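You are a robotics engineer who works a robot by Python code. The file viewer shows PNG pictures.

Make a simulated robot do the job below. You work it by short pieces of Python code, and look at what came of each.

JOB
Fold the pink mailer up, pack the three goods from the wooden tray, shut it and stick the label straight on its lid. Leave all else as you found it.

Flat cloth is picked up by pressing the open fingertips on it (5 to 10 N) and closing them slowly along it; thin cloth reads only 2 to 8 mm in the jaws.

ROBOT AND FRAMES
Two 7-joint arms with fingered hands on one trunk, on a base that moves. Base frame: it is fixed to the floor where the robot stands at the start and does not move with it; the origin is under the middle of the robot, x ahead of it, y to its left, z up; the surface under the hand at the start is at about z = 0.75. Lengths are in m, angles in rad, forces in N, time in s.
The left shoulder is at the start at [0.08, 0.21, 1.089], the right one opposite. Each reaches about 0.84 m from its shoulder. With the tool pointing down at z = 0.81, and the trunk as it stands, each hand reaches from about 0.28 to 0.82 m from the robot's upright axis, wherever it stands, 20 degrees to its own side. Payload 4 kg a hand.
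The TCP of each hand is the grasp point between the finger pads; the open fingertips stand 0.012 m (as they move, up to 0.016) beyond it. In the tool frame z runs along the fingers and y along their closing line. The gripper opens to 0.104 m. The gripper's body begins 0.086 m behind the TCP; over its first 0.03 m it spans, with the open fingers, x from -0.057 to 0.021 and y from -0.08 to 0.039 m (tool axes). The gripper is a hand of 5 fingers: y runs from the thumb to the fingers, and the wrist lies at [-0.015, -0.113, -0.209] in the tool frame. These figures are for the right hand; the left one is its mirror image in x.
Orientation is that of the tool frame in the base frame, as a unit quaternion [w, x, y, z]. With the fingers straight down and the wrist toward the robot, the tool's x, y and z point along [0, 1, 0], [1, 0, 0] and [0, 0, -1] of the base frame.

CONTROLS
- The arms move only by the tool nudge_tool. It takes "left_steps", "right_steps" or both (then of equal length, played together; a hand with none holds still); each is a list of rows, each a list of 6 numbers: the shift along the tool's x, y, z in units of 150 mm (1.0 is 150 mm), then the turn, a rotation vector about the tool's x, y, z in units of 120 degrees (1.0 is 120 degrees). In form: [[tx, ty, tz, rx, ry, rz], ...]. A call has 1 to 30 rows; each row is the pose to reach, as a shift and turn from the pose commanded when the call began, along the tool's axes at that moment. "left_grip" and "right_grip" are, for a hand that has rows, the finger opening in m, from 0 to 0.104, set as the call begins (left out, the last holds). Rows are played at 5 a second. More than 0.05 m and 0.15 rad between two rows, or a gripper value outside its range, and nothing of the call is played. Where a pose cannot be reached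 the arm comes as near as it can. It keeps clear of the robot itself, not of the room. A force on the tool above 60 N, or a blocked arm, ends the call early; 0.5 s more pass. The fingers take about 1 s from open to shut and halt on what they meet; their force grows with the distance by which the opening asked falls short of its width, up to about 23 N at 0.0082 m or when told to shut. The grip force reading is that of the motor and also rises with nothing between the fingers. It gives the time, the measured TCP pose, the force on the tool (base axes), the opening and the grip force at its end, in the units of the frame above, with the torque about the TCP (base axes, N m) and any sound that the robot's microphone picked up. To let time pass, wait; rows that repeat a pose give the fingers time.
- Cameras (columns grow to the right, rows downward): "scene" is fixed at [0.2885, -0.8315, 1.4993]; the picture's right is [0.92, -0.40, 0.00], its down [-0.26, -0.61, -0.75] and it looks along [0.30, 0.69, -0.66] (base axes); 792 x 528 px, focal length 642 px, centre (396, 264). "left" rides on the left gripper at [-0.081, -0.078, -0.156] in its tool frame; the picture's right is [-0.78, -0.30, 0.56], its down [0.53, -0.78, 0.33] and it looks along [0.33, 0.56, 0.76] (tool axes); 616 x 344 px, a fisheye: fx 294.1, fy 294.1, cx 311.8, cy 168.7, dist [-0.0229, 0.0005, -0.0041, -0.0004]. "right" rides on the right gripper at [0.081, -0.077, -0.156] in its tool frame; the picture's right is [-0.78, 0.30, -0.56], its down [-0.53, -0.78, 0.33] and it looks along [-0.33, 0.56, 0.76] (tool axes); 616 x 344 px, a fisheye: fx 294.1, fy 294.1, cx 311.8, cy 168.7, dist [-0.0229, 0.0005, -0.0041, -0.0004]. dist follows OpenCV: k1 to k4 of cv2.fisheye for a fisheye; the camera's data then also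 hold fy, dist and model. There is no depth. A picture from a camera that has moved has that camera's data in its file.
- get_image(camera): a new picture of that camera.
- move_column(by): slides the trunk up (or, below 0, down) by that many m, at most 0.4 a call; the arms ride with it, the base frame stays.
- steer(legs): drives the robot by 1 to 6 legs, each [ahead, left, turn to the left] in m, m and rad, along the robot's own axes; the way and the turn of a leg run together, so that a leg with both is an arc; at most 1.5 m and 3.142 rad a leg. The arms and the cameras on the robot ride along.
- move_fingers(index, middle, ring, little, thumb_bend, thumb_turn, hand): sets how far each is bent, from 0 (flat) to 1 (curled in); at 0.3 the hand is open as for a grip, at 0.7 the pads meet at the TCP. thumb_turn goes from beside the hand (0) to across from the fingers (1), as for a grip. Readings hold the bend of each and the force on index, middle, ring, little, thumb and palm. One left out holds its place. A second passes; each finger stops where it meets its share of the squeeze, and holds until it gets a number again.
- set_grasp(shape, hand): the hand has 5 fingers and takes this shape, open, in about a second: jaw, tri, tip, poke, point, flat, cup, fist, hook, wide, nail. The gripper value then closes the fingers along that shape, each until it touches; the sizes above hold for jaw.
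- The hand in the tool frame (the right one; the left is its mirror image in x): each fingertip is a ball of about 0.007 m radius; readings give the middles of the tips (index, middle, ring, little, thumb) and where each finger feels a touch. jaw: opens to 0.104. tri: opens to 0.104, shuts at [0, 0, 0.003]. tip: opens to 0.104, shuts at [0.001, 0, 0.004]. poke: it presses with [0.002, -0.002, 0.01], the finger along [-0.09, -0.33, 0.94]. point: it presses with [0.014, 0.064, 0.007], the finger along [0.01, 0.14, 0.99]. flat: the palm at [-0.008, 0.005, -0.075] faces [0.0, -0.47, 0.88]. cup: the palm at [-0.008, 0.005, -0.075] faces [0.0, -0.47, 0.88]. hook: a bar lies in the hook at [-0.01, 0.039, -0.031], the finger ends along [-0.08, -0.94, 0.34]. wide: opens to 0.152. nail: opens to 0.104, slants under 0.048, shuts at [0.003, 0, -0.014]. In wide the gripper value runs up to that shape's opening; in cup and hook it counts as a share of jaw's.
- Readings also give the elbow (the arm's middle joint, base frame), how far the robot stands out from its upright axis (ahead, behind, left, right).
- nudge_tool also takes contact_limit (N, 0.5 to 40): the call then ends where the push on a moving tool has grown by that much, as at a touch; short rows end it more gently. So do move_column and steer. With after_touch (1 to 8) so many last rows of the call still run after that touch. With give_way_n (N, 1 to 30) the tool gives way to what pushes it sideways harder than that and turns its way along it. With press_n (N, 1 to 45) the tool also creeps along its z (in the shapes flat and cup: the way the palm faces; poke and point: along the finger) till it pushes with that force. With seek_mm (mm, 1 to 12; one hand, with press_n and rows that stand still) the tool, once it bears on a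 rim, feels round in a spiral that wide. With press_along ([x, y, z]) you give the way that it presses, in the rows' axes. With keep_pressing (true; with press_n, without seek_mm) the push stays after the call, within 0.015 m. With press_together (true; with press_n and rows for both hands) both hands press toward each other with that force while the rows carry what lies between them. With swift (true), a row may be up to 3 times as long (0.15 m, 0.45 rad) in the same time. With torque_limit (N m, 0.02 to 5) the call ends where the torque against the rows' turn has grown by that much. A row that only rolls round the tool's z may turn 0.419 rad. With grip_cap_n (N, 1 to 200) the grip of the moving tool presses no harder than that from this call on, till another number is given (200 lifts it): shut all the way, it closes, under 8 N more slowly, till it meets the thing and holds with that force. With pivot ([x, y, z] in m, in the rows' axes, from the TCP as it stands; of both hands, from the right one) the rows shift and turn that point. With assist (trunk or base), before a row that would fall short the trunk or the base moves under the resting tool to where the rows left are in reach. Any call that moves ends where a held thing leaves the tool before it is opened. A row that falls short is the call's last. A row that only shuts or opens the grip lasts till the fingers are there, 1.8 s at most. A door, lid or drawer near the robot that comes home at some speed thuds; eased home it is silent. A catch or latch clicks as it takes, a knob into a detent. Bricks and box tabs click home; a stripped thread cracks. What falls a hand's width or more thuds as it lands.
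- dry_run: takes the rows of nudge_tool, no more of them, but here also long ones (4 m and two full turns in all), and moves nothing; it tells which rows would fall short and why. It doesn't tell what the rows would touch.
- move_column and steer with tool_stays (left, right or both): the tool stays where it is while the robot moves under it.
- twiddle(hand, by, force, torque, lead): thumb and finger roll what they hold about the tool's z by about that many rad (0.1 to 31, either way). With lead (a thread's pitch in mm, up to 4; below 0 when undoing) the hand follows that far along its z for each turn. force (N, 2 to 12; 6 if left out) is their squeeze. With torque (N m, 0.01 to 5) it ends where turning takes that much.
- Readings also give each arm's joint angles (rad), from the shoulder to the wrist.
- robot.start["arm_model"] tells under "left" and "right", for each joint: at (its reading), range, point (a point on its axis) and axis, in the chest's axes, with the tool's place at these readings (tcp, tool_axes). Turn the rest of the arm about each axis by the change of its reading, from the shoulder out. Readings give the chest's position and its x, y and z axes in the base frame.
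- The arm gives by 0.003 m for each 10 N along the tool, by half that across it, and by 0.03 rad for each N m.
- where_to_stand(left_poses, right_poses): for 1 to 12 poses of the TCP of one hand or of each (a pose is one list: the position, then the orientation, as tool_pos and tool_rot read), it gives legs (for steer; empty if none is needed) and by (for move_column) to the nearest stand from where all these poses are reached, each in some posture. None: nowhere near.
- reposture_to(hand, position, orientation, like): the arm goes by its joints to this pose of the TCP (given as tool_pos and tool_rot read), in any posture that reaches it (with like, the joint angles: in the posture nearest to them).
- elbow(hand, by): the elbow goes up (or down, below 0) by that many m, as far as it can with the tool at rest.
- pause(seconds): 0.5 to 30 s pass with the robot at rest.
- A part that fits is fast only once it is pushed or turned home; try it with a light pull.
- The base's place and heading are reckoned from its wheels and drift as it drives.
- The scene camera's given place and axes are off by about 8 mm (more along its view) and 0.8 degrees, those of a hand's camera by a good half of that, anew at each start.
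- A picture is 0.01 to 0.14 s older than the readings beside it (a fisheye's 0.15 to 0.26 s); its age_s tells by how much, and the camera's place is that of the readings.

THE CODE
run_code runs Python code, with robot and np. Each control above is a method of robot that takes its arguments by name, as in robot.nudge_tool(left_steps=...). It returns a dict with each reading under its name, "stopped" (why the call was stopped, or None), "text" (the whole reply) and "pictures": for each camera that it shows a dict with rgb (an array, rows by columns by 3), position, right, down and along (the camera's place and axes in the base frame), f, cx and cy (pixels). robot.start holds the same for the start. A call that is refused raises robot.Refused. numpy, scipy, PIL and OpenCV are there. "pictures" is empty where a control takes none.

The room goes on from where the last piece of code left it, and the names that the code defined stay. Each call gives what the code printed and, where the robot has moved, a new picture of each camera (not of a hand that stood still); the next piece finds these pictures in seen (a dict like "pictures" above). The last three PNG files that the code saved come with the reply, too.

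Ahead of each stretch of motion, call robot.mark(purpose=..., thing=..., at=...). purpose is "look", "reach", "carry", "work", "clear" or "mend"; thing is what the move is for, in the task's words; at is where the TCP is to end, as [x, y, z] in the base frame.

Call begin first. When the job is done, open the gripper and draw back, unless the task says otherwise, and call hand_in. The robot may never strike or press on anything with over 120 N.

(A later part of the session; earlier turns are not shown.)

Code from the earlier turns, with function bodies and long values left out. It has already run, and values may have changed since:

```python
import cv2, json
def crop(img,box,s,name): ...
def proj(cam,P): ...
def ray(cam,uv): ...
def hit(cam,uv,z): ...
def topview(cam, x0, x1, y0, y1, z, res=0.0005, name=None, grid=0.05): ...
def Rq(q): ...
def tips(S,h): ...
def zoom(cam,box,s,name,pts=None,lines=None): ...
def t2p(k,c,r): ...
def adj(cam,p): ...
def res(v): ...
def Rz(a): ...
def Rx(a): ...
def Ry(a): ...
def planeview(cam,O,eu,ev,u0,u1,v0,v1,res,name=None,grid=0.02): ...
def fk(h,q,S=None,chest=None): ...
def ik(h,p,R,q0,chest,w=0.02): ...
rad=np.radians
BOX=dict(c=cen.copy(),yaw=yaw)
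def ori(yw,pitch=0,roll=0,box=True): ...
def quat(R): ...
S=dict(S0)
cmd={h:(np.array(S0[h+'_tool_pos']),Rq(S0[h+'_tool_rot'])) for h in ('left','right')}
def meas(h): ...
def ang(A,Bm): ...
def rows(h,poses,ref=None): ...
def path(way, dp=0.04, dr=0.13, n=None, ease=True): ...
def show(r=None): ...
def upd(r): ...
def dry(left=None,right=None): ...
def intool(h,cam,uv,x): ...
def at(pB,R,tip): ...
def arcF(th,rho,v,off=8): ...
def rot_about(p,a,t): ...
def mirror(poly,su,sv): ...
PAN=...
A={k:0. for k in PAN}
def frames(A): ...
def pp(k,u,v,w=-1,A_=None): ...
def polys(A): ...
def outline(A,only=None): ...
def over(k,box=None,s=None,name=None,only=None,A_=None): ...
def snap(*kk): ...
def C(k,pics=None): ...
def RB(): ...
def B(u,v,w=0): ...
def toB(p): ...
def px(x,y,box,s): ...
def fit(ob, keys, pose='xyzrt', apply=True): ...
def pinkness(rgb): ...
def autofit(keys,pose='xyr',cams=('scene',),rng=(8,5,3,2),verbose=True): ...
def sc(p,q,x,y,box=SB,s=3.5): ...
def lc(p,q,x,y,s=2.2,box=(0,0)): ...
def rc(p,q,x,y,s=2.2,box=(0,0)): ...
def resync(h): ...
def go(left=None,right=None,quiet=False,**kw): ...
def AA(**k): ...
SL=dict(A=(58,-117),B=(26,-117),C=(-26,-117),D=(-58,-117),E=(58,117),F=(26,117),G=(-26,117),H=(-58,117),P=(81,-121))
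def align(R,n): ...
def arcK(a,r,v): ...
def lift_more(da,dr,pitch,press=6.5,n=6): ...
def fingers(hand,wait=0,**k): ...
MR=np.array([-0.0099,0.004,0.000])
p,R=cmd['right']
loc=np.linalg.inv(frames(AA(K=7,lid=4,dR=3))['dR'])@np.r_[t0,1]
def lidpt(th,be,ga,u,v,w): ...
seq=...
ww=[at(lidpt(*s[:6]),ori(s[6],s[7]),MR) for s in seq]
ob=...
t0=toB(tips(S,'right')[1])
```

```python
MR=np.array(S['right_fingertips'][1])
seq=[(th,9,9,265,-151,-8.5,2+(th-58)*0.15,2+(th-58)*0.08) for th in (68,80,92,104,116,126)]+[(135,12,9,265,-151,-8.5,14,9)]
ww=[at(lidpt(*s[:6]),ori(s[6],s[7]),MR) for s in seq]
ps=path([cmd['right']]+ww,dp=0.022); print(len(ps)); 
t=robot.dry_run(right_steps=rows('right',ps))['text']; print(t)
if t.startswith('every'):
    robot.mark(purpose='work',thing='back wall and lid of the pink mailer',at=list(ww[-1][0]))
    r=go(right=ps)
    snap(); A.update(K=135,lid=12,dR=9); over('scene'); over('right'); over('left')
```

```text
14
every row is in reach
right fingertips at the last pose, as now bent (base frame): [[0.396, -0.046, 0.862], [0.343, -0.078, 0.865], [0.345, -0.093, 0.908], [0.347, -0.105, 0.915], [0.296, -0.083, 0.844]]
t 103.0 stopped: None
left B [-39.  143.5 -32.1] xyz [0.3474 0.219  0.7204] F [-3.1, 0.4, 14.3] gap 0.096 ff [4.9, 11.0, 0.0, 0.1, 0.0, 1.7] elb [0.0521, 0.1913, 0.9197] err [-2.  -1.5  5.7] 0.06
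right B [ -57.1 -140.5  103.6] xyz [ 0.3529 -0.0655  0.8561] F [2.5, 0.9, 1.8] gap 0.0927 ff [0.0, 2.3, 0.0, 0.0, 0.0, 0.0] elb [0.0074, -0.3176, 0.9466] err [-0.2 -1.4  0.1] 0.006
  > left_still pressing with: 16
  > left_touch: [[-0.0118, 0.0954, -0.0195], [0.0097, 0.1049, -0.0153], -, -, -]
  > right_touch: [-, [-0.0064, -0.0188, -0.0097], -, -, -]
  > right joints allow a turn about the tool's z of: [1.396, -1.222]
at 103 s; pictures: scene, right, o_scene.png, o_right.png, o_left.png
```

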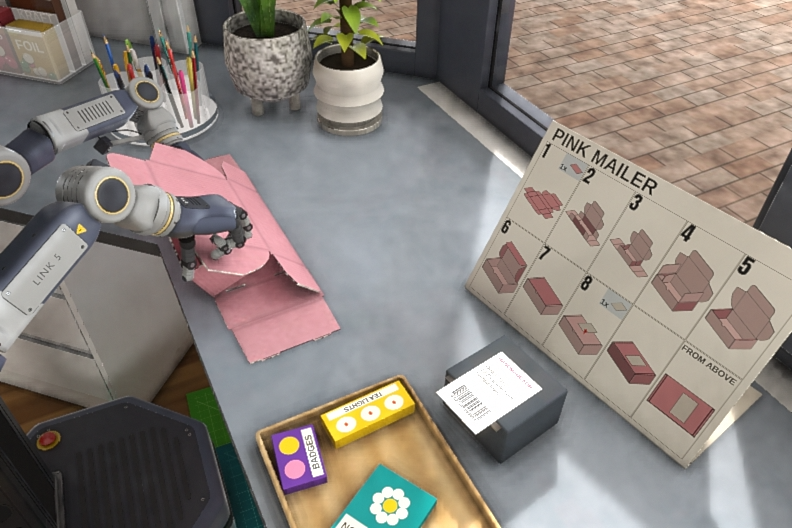

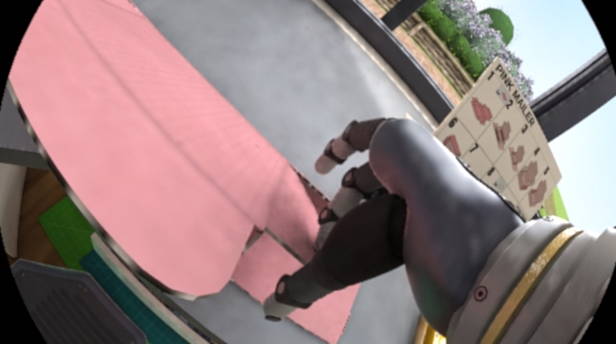

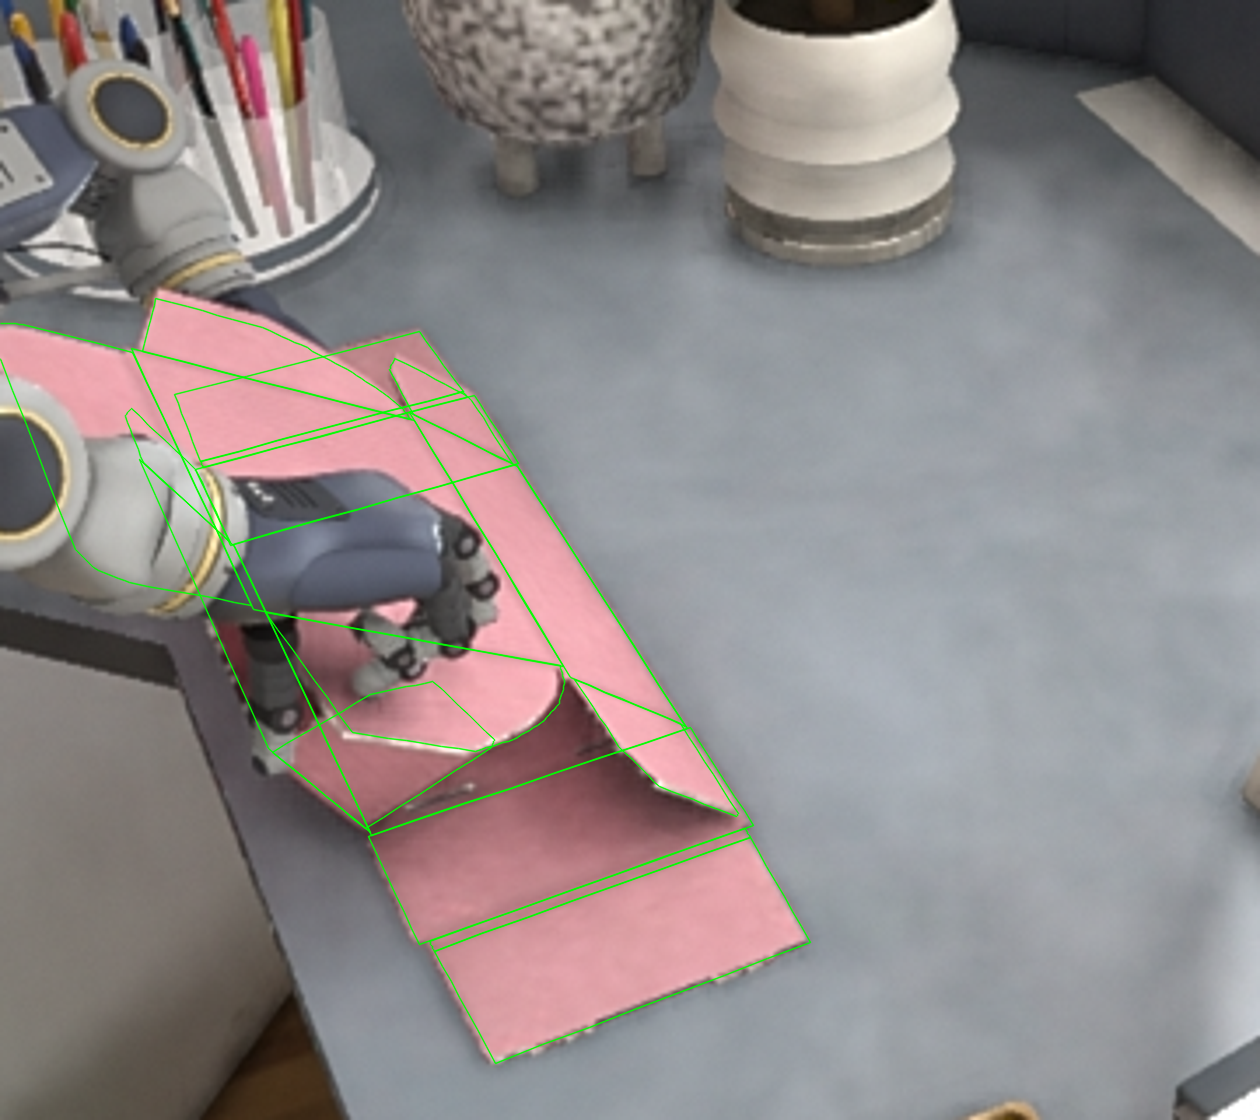

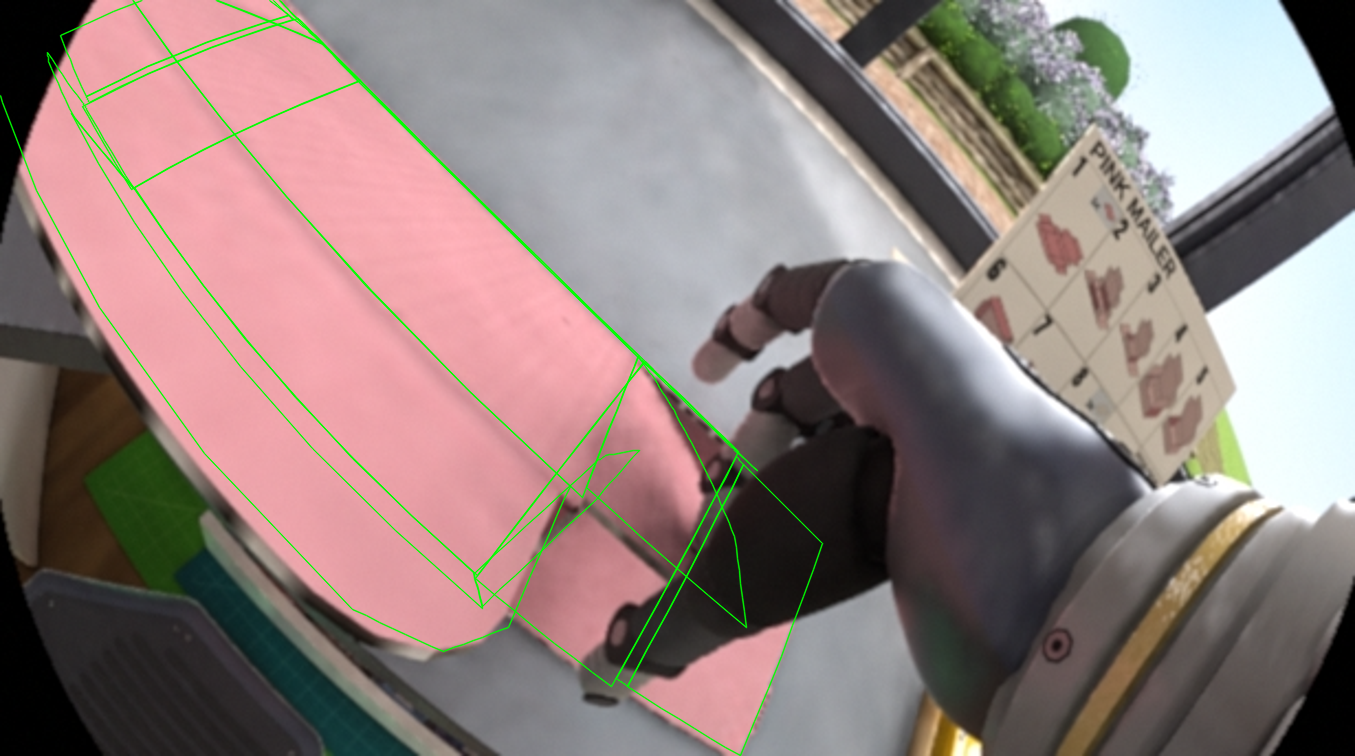

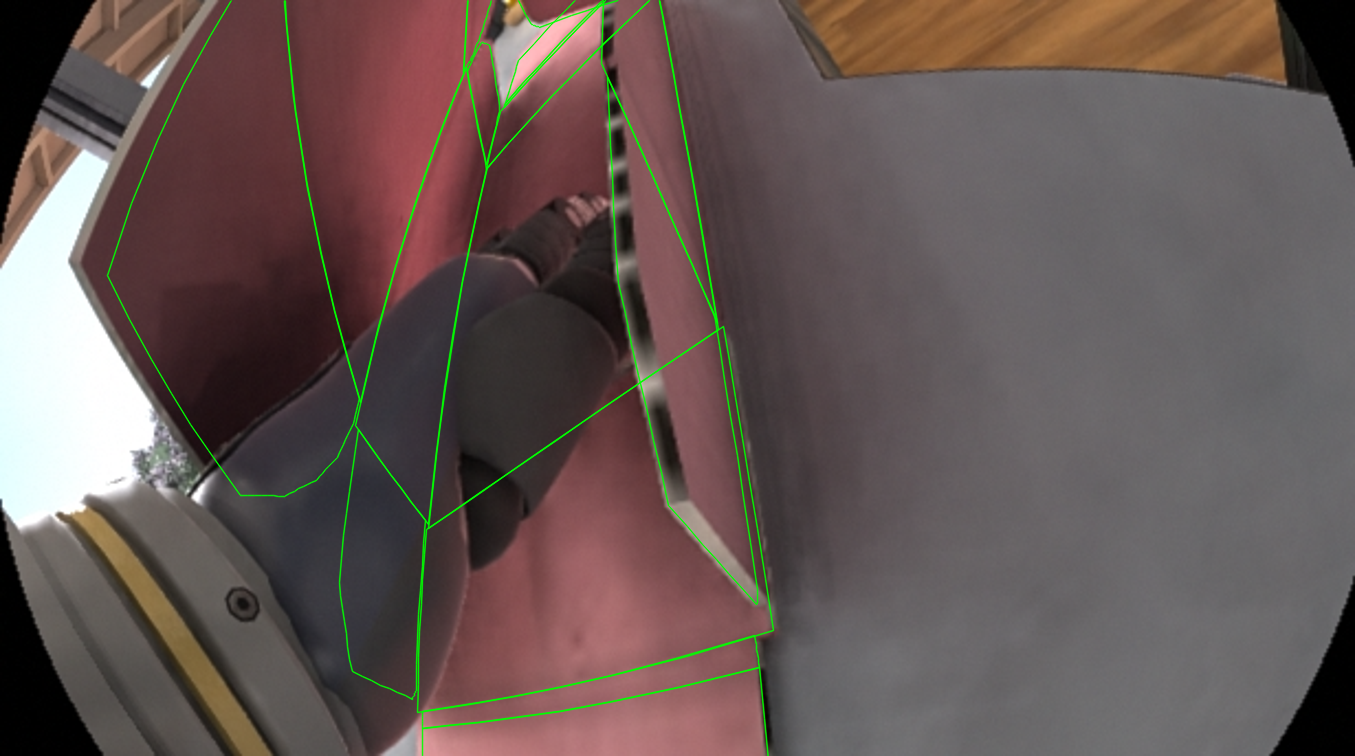

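```python
upd(robot.pause(seconds=3.0))
seq=[(122,8,7,264,-152,-9,12,8),(105,6,5,262,-154,-9,9,6),(88,4,3,258,-157,-9,6,4),(72,2,2,254,-162,-9,3,2),(58,1,0,250,-170,-9,0,0),(52,0,0,246,-190,-9,0,0),(56,0,0,236,-218,-9,0,0)]
ww=[at(lidpt(*s[:6]),ori(s[6],s[7]),MR) for s in seq]
robot.mark(purpose='clear',thing='lid of the pink mailer',at=list(ww[-1][0]))
r=go(right=path([cmd['right']]+ww,dp=0.03))
r=upd(robot.set_grasp(shape='point',hand='right'))
print(S['right_bend'],S['right_fingertips'])
snap(); A.update(K=58,lid=0,dR=0); 
autofit(['K','lid','dR'],'',cams=('scene',),rng=(12,8,5,3,2)); over('scene'); over('right')
```

```text
t 108.9 stopped: None
left B [-37.9 144.2 -31.7] xyz [0.3484 0.2198 0.7208] F [-2.4, 1.0, 16.0] gap 0.0957 ff [4.7, 11.3, 0.0, 0.0, 0.1, 0.0] elb [0.0521, 0.1913, 0.9197] err [-1.  -0.7  6.1] 0.059
right B [ 185.4 -207.8  112. ] xyz [ 0.6002 -0.1125  0.8645] F [-0.4, 0.5, 0.1] gap 0.091 ff [0.0, 0.1, 0.0, 0.1, 0.0, 0.0] elb [0.2072, -0.1127, 0.9643] err [ 1.4  0.4 -0.7] 0.008
  > left_still pressing with: 16
  > left_touch: [[-0.0115, 0.0949, -0.0196], [0.0097, 0.1057, -0.0146], -, -, -]
  > right joints allow a turn about the tool's z of: [1.92, -1.92]
[0.26, 0.99, 0.96, 0.96, 1.0, 0.61] [[0.0142, 0.067, -0.002], [-0.0099, -0.0064, -0.055], [-0.0247, -0.0108, -0.0582], [-0.0378, -0.0105, -0.0611], [0.0181, 0.0331, -0.0273]]
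c [0.3981 0.0792 0.7525] yaw 4.8 tilt [0. 0.] {'K': (41.2, 0), 'lid': (23.6, 1), 'dR': (11.8, 3)} n 25 med 1.02
at 111 s; pictures: scene, right, left, o_scene.png, o_right.png
```

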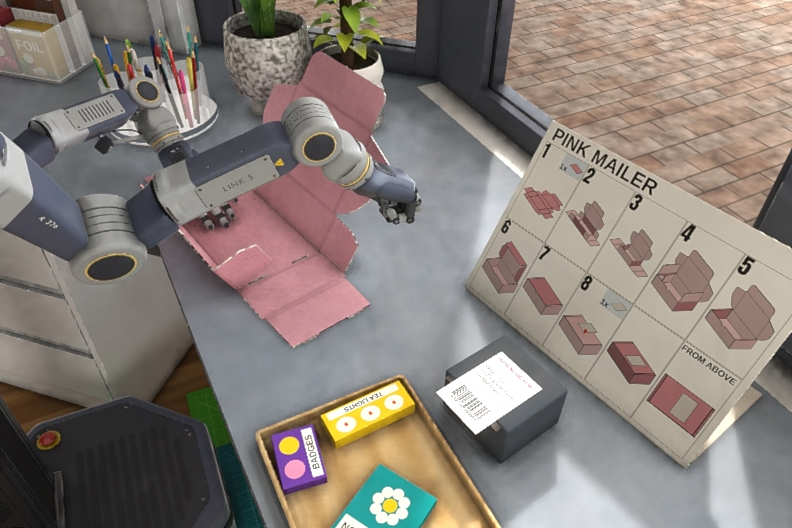

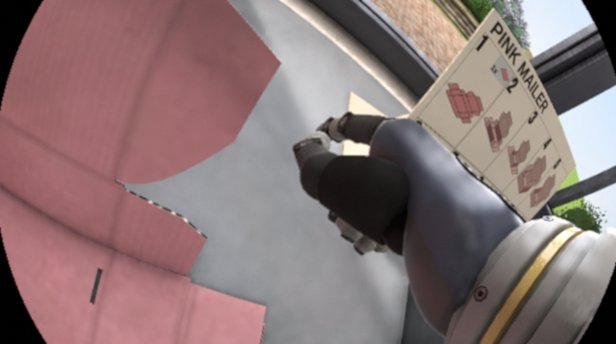

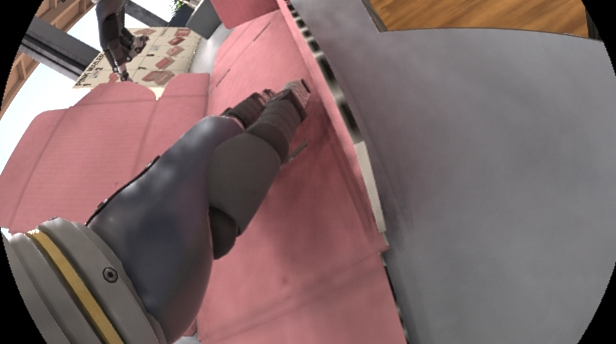

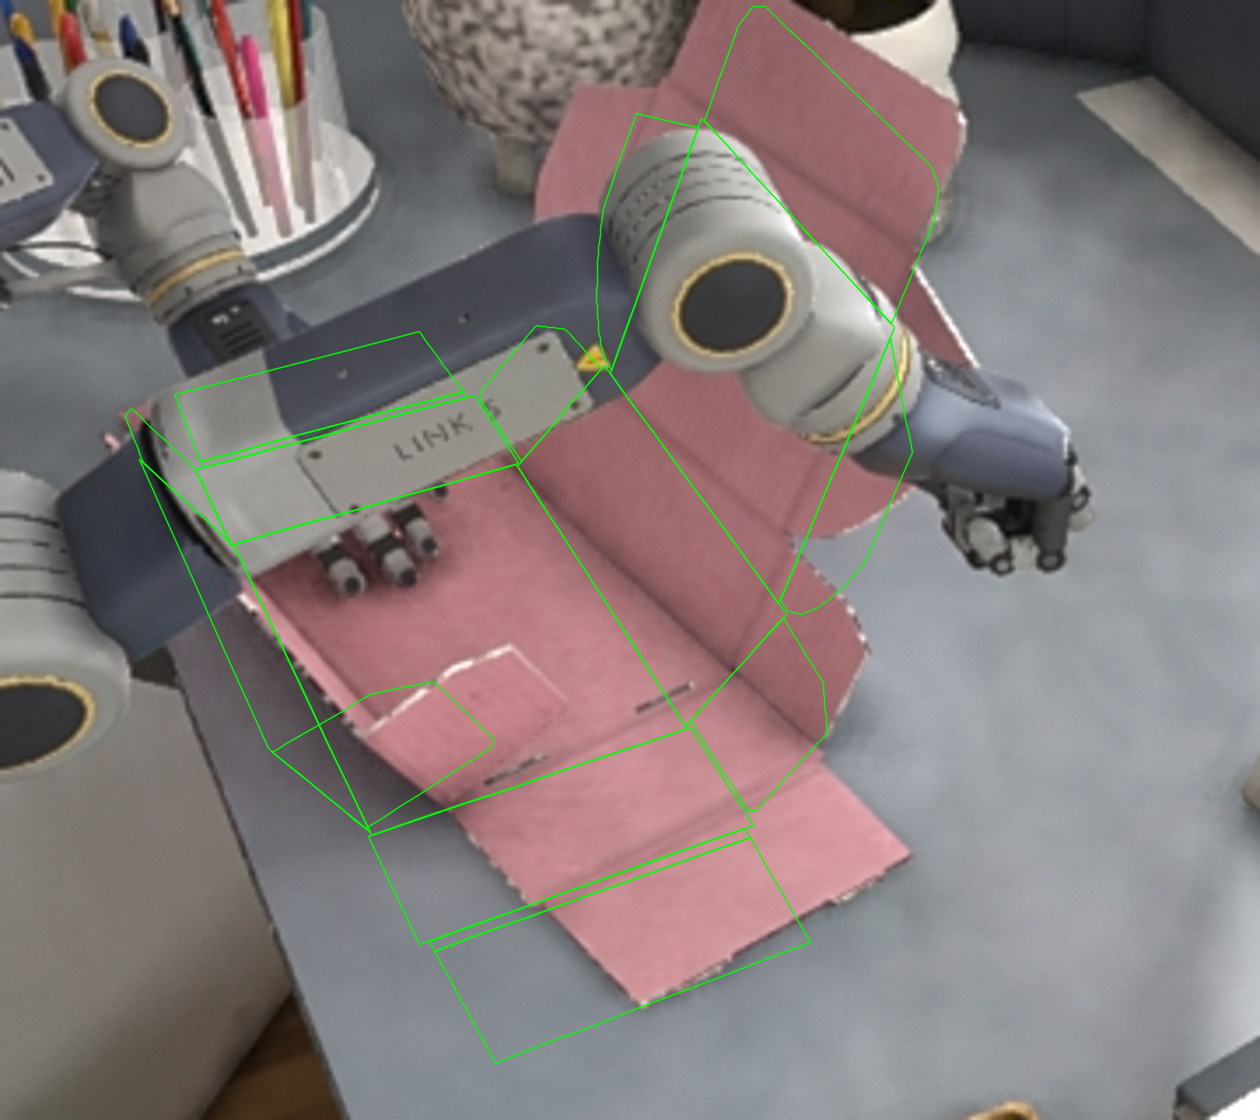

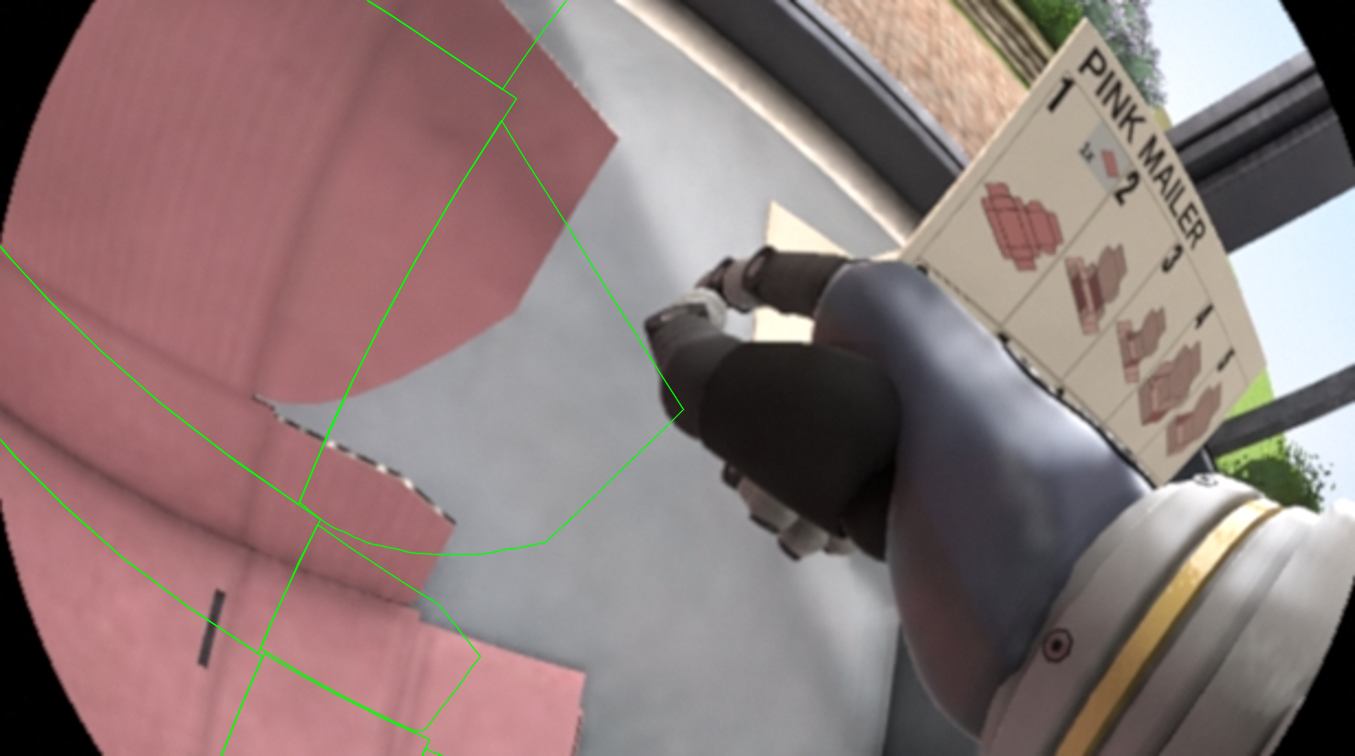

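```python
A.update(K=58,lid=0,dR=0); BOX['yaw']=rad(14)
ob=[sc('base',SL[k],*q) for k,q in dict(A=(691,685),B=(638,711),C=(545,757),D=(486,784)).items()]+[sc('iR',(73,-278),910,854),sc('iR',(-73,-278),642,1004),sc('eKR',(136,-195),869,651),sc('lid',(156.5,-112),793,540),sc('dL',(279,179),576,88),sc('lid',(307.5,-112),916,267),sc('eFR',(-136,-195),513,647),sc('F',(-155,-121),366,738)]
ob+=[rc('base',SL['A'],220,591),rc('base',SL['B'],203,666),rc('lid',(156.5,-112),253,396),rc('dR',(279,-179),618,139),rc('dR',(221,-179),516,312),rc('eKR',(136,-195),456,522),rc('iR',(73,-278),584,672)]
fit(ob,['K','lid','dR','F','eFR'],'xyr')
print(np.round(toB(tips(S,'left')),1)); print(np.round(toB(tips(S,'right')),1))
over('scene')
```

```text
c [0.4129 0.0881 0.7525] yaw 15.0 tilt [0. 0.] {'K': np.float64(54.1), 'lid': np.float64(3.5), 'dR': np.float64(-3.1), 'F': np.float64(63.8), 'eFR': np.float64(84.8)} res [0.8 0.6 0.4 0.7 1.  0.7 1.3 2.1 1.2 3.  0.2 1.6 1.2 0.6 2.2 0.5 1.4 1.7
 0.8]
[[-43.2  54.    4.8]
 [-18.2  43.7   4.2]
 [ -1.2  51.6  10. ]
 [ 20.9  76.2  21.2]
 [-74.6  96.6  17.2]]
[[ 197.8 -239.5  114.9]
 [ 121.1 -250.7  167.4]
 [ 114.2 -264.5  170.6]
 [ 112.2 -277.5  173.4]
 [ 165.  -229.9  140. ]]
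at 111 s; pictures: o_scene.png
```

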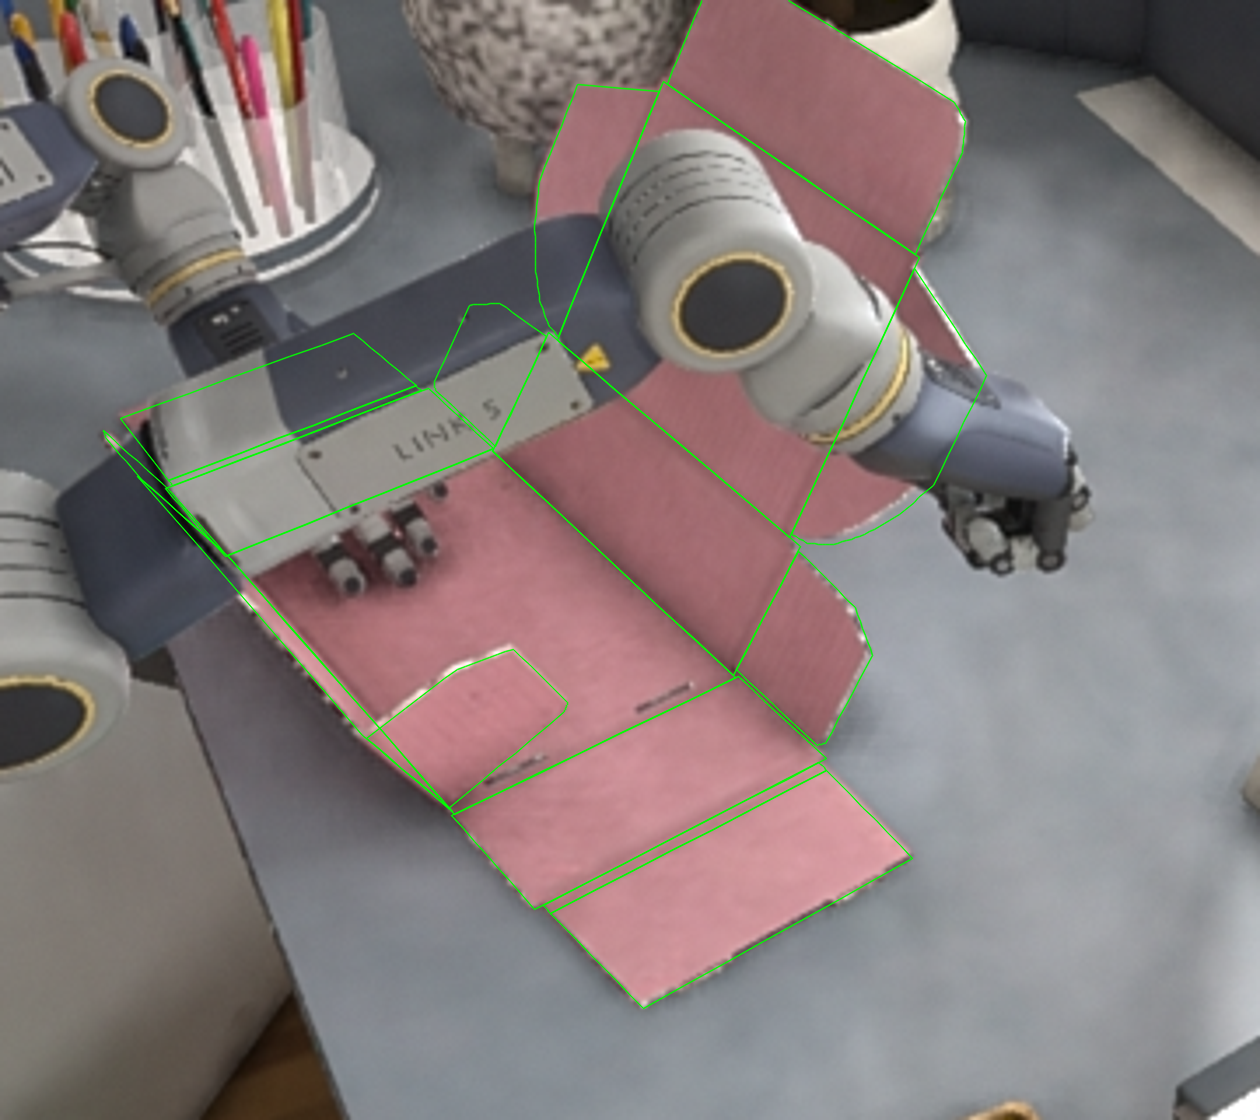

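```python
MCP=np.array([[0.008,0.027,-0.075],[-0.010,0.028,-0.078],[-0.026,0.026,-0.076],[-0.042,0.022,-0.073]])
LEN=np.array([[0.044,0.023,0.018],[0.046,0.025,0.018],[0.044,0.023,0.018],[0.036,0.019,0.016]])
def chain(base,tip,L,bul,k=0.75):
    d=tip-base; D=np.linalg.norm(d); e=d/D; n=bul-e*(bul@e); n/=np.linalg.norm(n)
    def shape(f):
        a=np.array([0,-f,-f-k*f]); return np.cumsum(np.c_[np.cos(a),np.sin(a)]*L[:,None],0)
    fs=np.linspace(0,2.1,85); f=fs[np.argmin([abs(np.linalg.norm(shape(x)[-1])-D) for x in fs])]
    P=shape(f); a=-np.arctan2(P[-1,1],P[-1,0]); P=P@np.array([[np.cos(a),np.sin(a)],[-np.sin(a),np.cos(a)]])*D/np.linalg.norm(P[-1])
    return np.vstack([base,base+P[:,:1]*e+P[:,1:]*n])
def handmodel(h,T=None):
    T=np.array(T if T is not None else S[h+'_fingertips'],float).copy(); m=np.array([-1,1,1]) if h=='left' else np.ones(3); T*=m
    out=[]
    def seg(nm,J,rr):
        for i in range(len(J)-1):
            for t in np.linspace(0,1,5)[1:]: out.append((nm+str(i),J[i]+t*(J[i+1]-J[i]),rr[i]+t*(rr[i+1]-rr[i])))
    for i,nm in enumerate(['idx','mid','ring','lit']):
        d=T[i]-MCP[i]; seg(nm,chain(MCP[i],T[i],LEN[i],np.array([0,d[2],-d[1]])),[0.009,0.0085,0.0075,0.007])
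    tb=np.array([0.002,-0.028,-0.095]); seg('th',chain(tb,T[4],np.array([0.046,0.032,0.025]),np.array([0.6*(T[4][0]>0.012),-1,0.2]),1.6),[0.016,0.013,0.0105,0.008])
    for x in (0.006,-0.01,-0.026,-0.044):
        for t in np.linspace(0,1,6): out.append(('palm',np.array([x if t<0.6 else -0.015+(x+0.015)*0.7,0.022-0.07*t,-0.08-0.04*t]),0.014+0.005*t))
    for t in np.linspace(0,1,5): out.append(('wrist',np.array([-0.015,-0.055-0.058*t,-0.132-0.077*t]),0.034+0.016*t))
    out.append(('cam',np.array([0.087,-0.087,-0.168]),0.022)); out.append(('cam',np.array([0.05,-0.09,-0.165]),0.01))
    return [o[0] for o in out],np.array([o[1] for o in out])*m,np.array([o[2] for o in out])
def pdist(P,poly):
    poly=np.array(poly,float); a=poly; b=np.roll(poly,-1,0); d=b-a
    t=np.clip(((P[:,None,:2]-a)*d).sum(-1)/(d*d).sum(-1),0,1); e=np.linalg.norm(P[:,None,:2]-a-t[...,None]*d,axis=-1).min(1)
    ins=np.array([cv2.pointPolygonTest(poly.astype(np.float32),(float(x),float(y)),False)>0 for x,y in P[:,:2]])
    return np.hypot(np.where(ins,0,e),P[:,2]+1)
def clear(h,pose,A_=None,hm=None,thr=8,other=None,skip=()):
    nm,X,rr=hm or handmodel(h); W=pose[0]+X@pose[1].T; Xb=toB(W); M=frames(A_ or A); res={}
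    for k in PAN:
        if k in skip: continue
        d=pdist((np.c_[Xb,np.ones(len(Xb))]@np.linalg.inv(M[k]).T)[:,:3],PAN[k][3])-rr*1000-1
        for n_,x in zip(nm,d):
            if x<thr: res[(n_,k)]=min(res.get((n_,k),99),x)
    for n_,x in zip(nm,(W[:,2]-rr-0.75)*1000):
        if x<0: res[(n_,'table')]=min(res.get((n_,'table'),99),x)
    if other is not None:
        (n2,X2,r2),p2=other; W2=p2[0]+X2@p2[1].T; D=(np.linalg.norm(W[:,None]-W2,axis=-1)-rr[:,None]-r2)*1000; i,j=np.unravel_index(D.argmin(),D.shape)
        if D[i,j]<30: res[(nm[i],'OTHER '+n2[j])]=D[i,j]
    return ' '.join('%s/%s:%d'%(a,b,round(x)) for (a,b),x in sorted(res.items(),key=lambda t:t[1]))
PT=np.array(S['right_fingertips'][0]); hm=handmodel('right'); oL=(handmodel('left'),meas('left'))
seq=[(54,0,50,-14,-25,-4),(64,6,50,-9,-28,-4),(72,28,48,-9,-32,-4),(72,50,46,-9,-38,-4),(67,70,46,-9,-45,-4),(60,90,46,-9,-52,-4),(55,112,46,-9,-60,-4),(52,135,46,-9,-68,-4),(51,155,46,-9,-76,-4),(50,166,46,-9,-80,-4)]
for tw,ph,s,w_,y,pt in seq:
    A_=AA(K=tw,eKR=ph); q=pp('eKR',79+s,-121-58,w_,A_); print(tw,ph,np.round(q),clear('right',at(q,ori(y,pt),PT),A_,hm,other=oL))
```

```text
54 0 [ 119. -179.   32.] idx1/eKR:-8 idx2/eKR:-5
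64 6 [ 103. -180.   43.] idx2/eKR:-8 idx1/eKR:-6
72 28 [  75. -176.   51.] idx1/eKR:-7 idx2/eKR:-6
72 50 [  56. -164.   55.] idx1/eKR:-6 idx2/eKR:-4
67 70 [  49. -148.   62.] idx1/eKR:-4 idx2/eKR:-3
60 90 [  52. -129.   68.] idx1/eKR:-1 idx2/eKR:-1
55 112 [  59. -107.   69.] idx2/eKR:0 idx1/eKR:3
52 135 [ 71. -86.  64.] idx2/eKR:0 idx1/eKR:7
51 155 [ 83. -72.  55.] idx2/eKR:0
50 166 [ 92. -67.  48.] idx2/eKR:0
at 111 s; pictures: none, as the robot has not moved
```

```python
seq=[(54,0,56,-19,-20,-18),(64,6,52,-13,-26,-18),(72,28,48,-11,-32,-17),(72,50,46,-10,-38,-16),(67,70,46,-10,-45,-15),(60,90,46,-9,-52,-14),(55,112,46,-9,-60,-12),(53,135,46,-9,-68,-10),(52,155,45,-9,-75,-8),(51,166,45,-9,-78,-8)]
ww=[]
for tw,ph,s,w_,y,pt in seq:
    A_=AA(K=tw,eKR=ph); q=pp('eKR',79+s,-121-58,w_,A_); ww.append(at(q,ori(y,pt),PT)); print(tw,ph,np.round(q),clear('right',ww[-1],A_,hm,other=oL))
pre=[cmd['right'],at((160,-222,60),ori(-16,-12),PT),at((140,-196,38),ori(-19,-17),PT)]
pa=path(pre+ww[:1],dp=0.025); pb=path(ww,dp=0.014)
for q in pa: print(np.round(toB(q[0]+q[1]@PT)),clear('right',q,None,hm))
print(len(pa),len(pb)); dry(right=pa+pb)
```

```text
54 0 [ 126. -179.   34.] idx1/eKR:2 idx2/eKR:3
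64 6 [ 107. -180.   43.] idx1/eKR:-2 idx2/eKR:-1
72 28 [  76. -177.   50.] idx1/eKR:-2 idx2/eKR:-1
72 50 [  56. -165.   55.] idx1/eKR:-1 idx2/eKR:-1
67 70 [  50. -149.   61.] idx1/eKR:0 idx2/eKR:0
60 90 [  52. -129.   68.] idx2/eKR:0 idx1/eKR:1
55 112 [  59. -107.   69.] idx2/eKR:0 idx1/eKR:4
53 135 [ 69. -86.  64.] idx2/eKR:0 idx1/eKR:8
52 155 [ 82. -72.  54.] idx2/eKR:0
51 166 [ 90. -67.  48.] idx2/eKR:0
[ 190. -239.  105.] 
[ 179. -234.   87.] 
[ 166. -226.   68.] 
[ 154. -215.   52.] 
[ 143. -199.   40.] 
[ 132. -186.   35.] 
[ 126. -179.   34.] idx1/eKR:2 idx2/eKR:3
7 19
every row is in reach
right fingertips at the last pose, as now bent (base frame): [[0.516, 0.047, 0.799], [0.465, 0.095, 0.862], [0.45, 0.091, 0.865], [0.439, 0.085, 0.869], [0.506, 0.076, 0.829]]
at 111 s; pictures: scene
```

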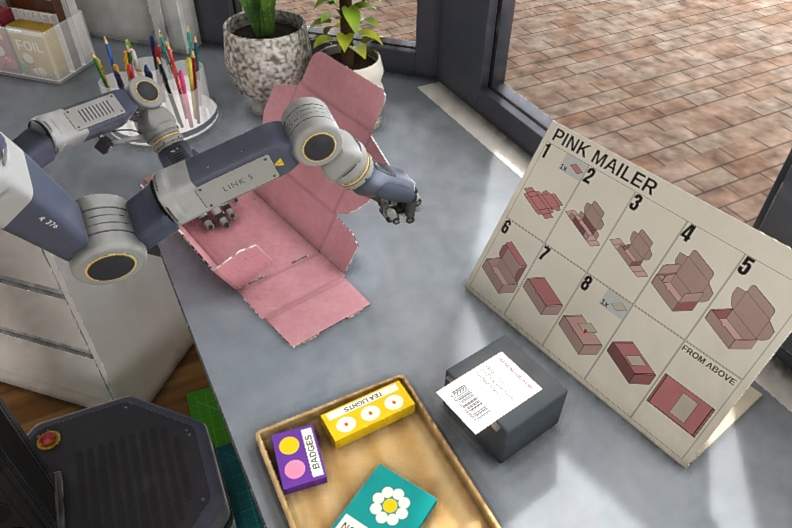

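```python
robot.mark(purpose='reach',thing='right back ear of the pink mailer',at=list(pa[-1][0]))
r=go(right=pa,quiet=True)
robot.mark(purpose='work',thing='right back ear of the pink mailer',at=list(pb[-1][0]))
r=go(right=pb)
snap(); A.update(K=52,eKR=165); over('scene'); over('right'); print(np.round(toB(tips(S,'right')),1))
```

```text
t 116.7 stopped: None
left B [-26.2 145.5 -32.7] xyz [0.3498 0.2218 0.7198] F [2.6, 2.7, 14.1] gap 0.0959 ff [3.2, 11.3, 0.0, 0.0, 0.0, 0.0] elb [0.0521, 0.1913, 0.9197] err [0.4 1.3 5.1] 0.058
right B [62.6 -3.9 57.7] xyz [0.4743 0.1005 0.8102] F [-0.2, -1.3, -0.3] gap 0.0 ff [0.6, 0.1, 0.1, 0.0, 0.0, 0.0] elb [0.1792, -0.0086, 1.0166] err [-0.2  0.5  2.7] 0.004
  > left_still pressing with: 16
  > left_touch: [[-0.0115, 0.0955, -0.0211], [0.0104, 0.1056, -0.0155], -, -, -]
  > right_touch: [[0.0175, 0.068, 0.0061], -, -, -, -]
  > right joints allow a turn about the tool's z of: [0.524, -3.665]
[[ 89.3 -61.5  48.8]
 [ 53.   -7.  115.3]
 [ 38.1  -7.8 121.2]
 [ 25.5 -12.  125.7]
 [ 87.  -34.4  79.9]]
at 117 s; pictures: scene, right, left, o_scene.png, o_right.png
```

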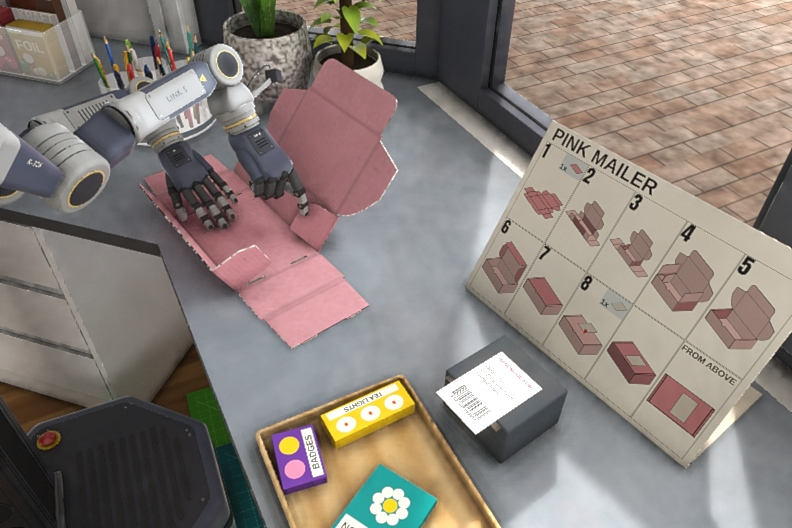

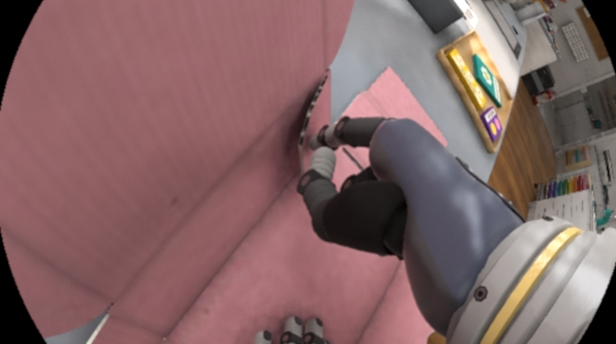

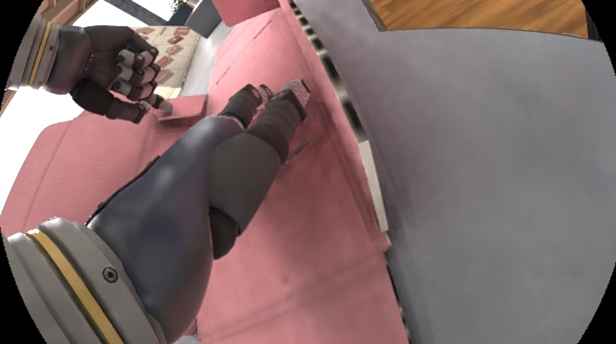

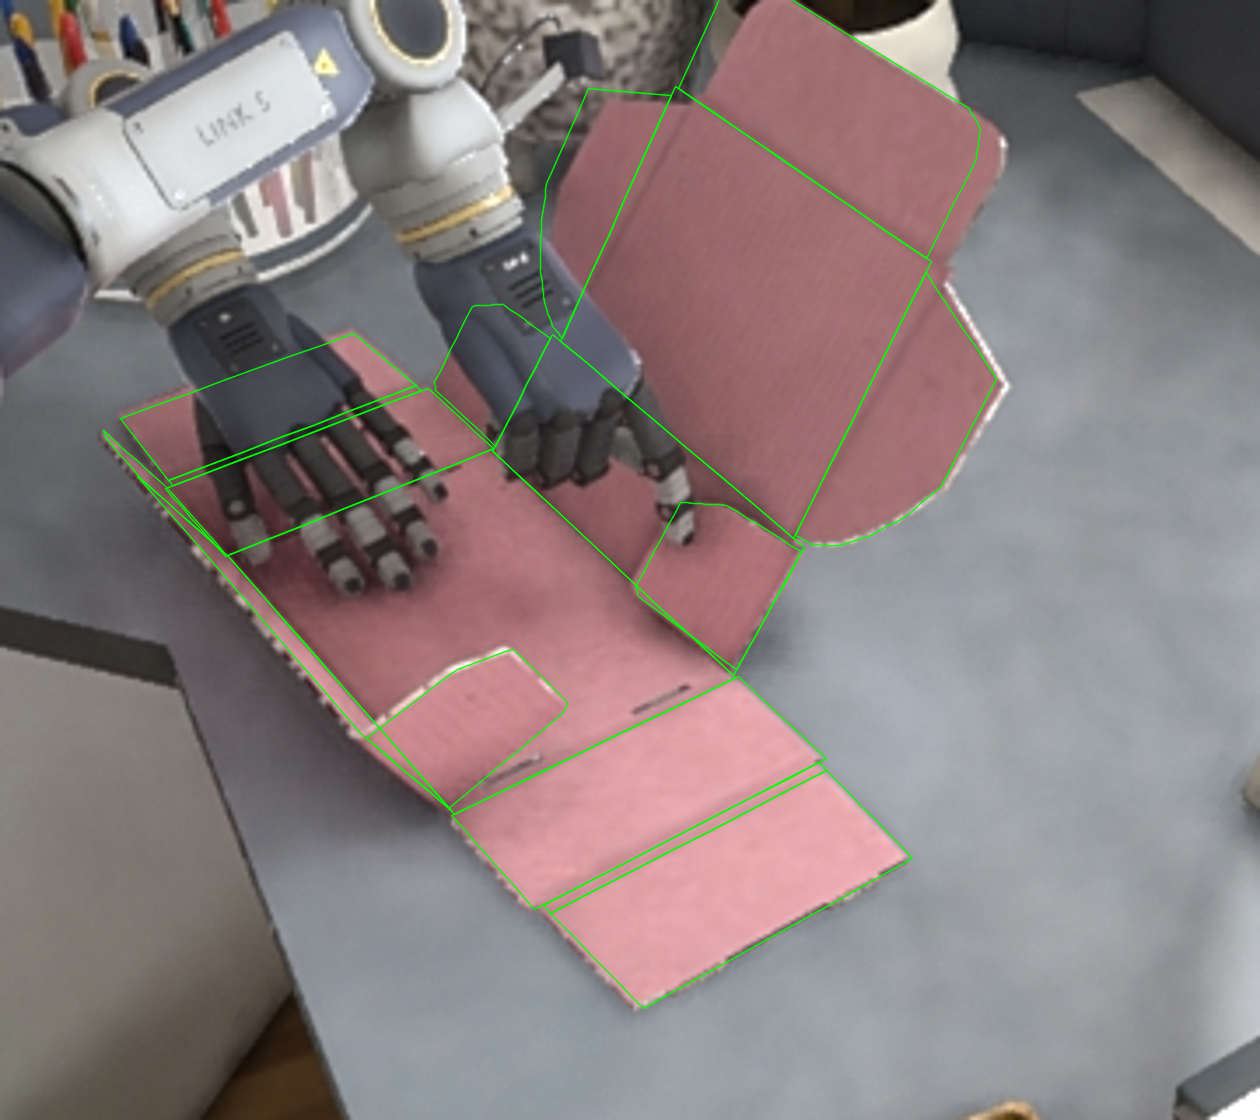

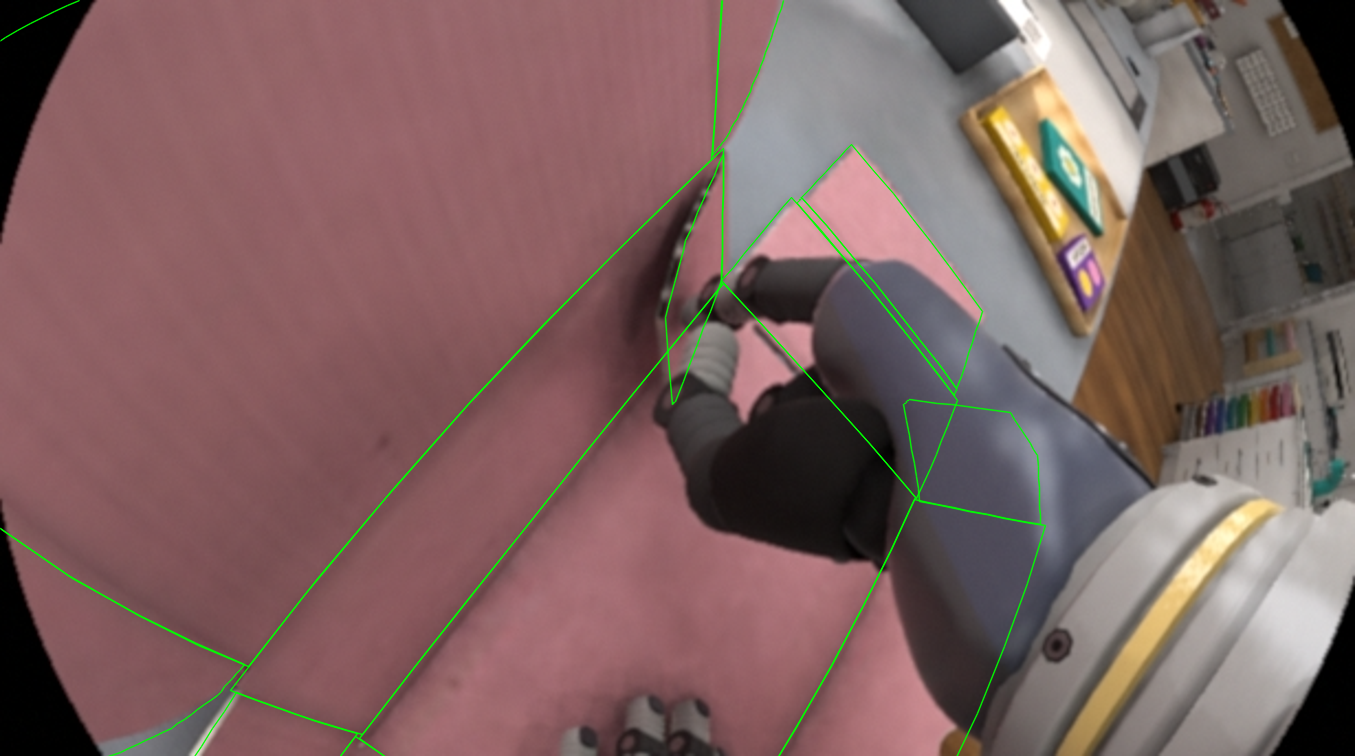

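```python
ww=[at(pp('eKR',79+s,-121-58,-10,AA(K=54,eKR=ph)),ori(y,-10),PT) for ph,s,y in ((145,46,-76),(115,48,-72),(88,52,-68))]+[at((35,-175,92),ori(-66,-6),PT),at((12,-262,100),ori(-65,0),PT)]
robot.mark(purpose='reach',thing='right side wall of the pink mailer',at=list(ww[-1][0]))
A.update(K=54,lid=1,dR=0,eKR=85)
ps=path([cmd['right']]+ww,dp=0.03)
r=go(right=ps)
r=upd(robot.set_grasp(shape='nail',hand='right'))
snap(); over('scene'); over('right')
```

```text
t 119.2 stopped: None
left B [-26.  145.2 -32.5] xyz [0.3501 0.2215 0.72  ] F [2.6, 1.2, 15.6] gap 0.0959 ff [2.8, 11.7, 0.0, 0.1, 0.0, 0.1] elb [0.0537, 0.193, 0.9196] err [0.7 1.  5.3] 0.059
right B [ -26.  -208.8   99.3] xyz [ 0.4419 -0.1203  0.8518] F [-0.1, -0.3, 0.5] gap 0.0 ff [0.0, 0.1, 0.0, 0.0, 0.0, 0.0] elb [0.104, -0.1374, 0.9275] err [0. 0. 0.] 0.005
  > left_still pressing with: 16
  > left_touch: [[-0.0133, 0.0965, -0.0198], [0.01, 0.1063, -0.0157], -, -, -]
  > right joints allow a turn about the tool's z of: [2.443, -2.443]
at 121 s; pictures: scene, right, o_scene.png, o_right.png
```

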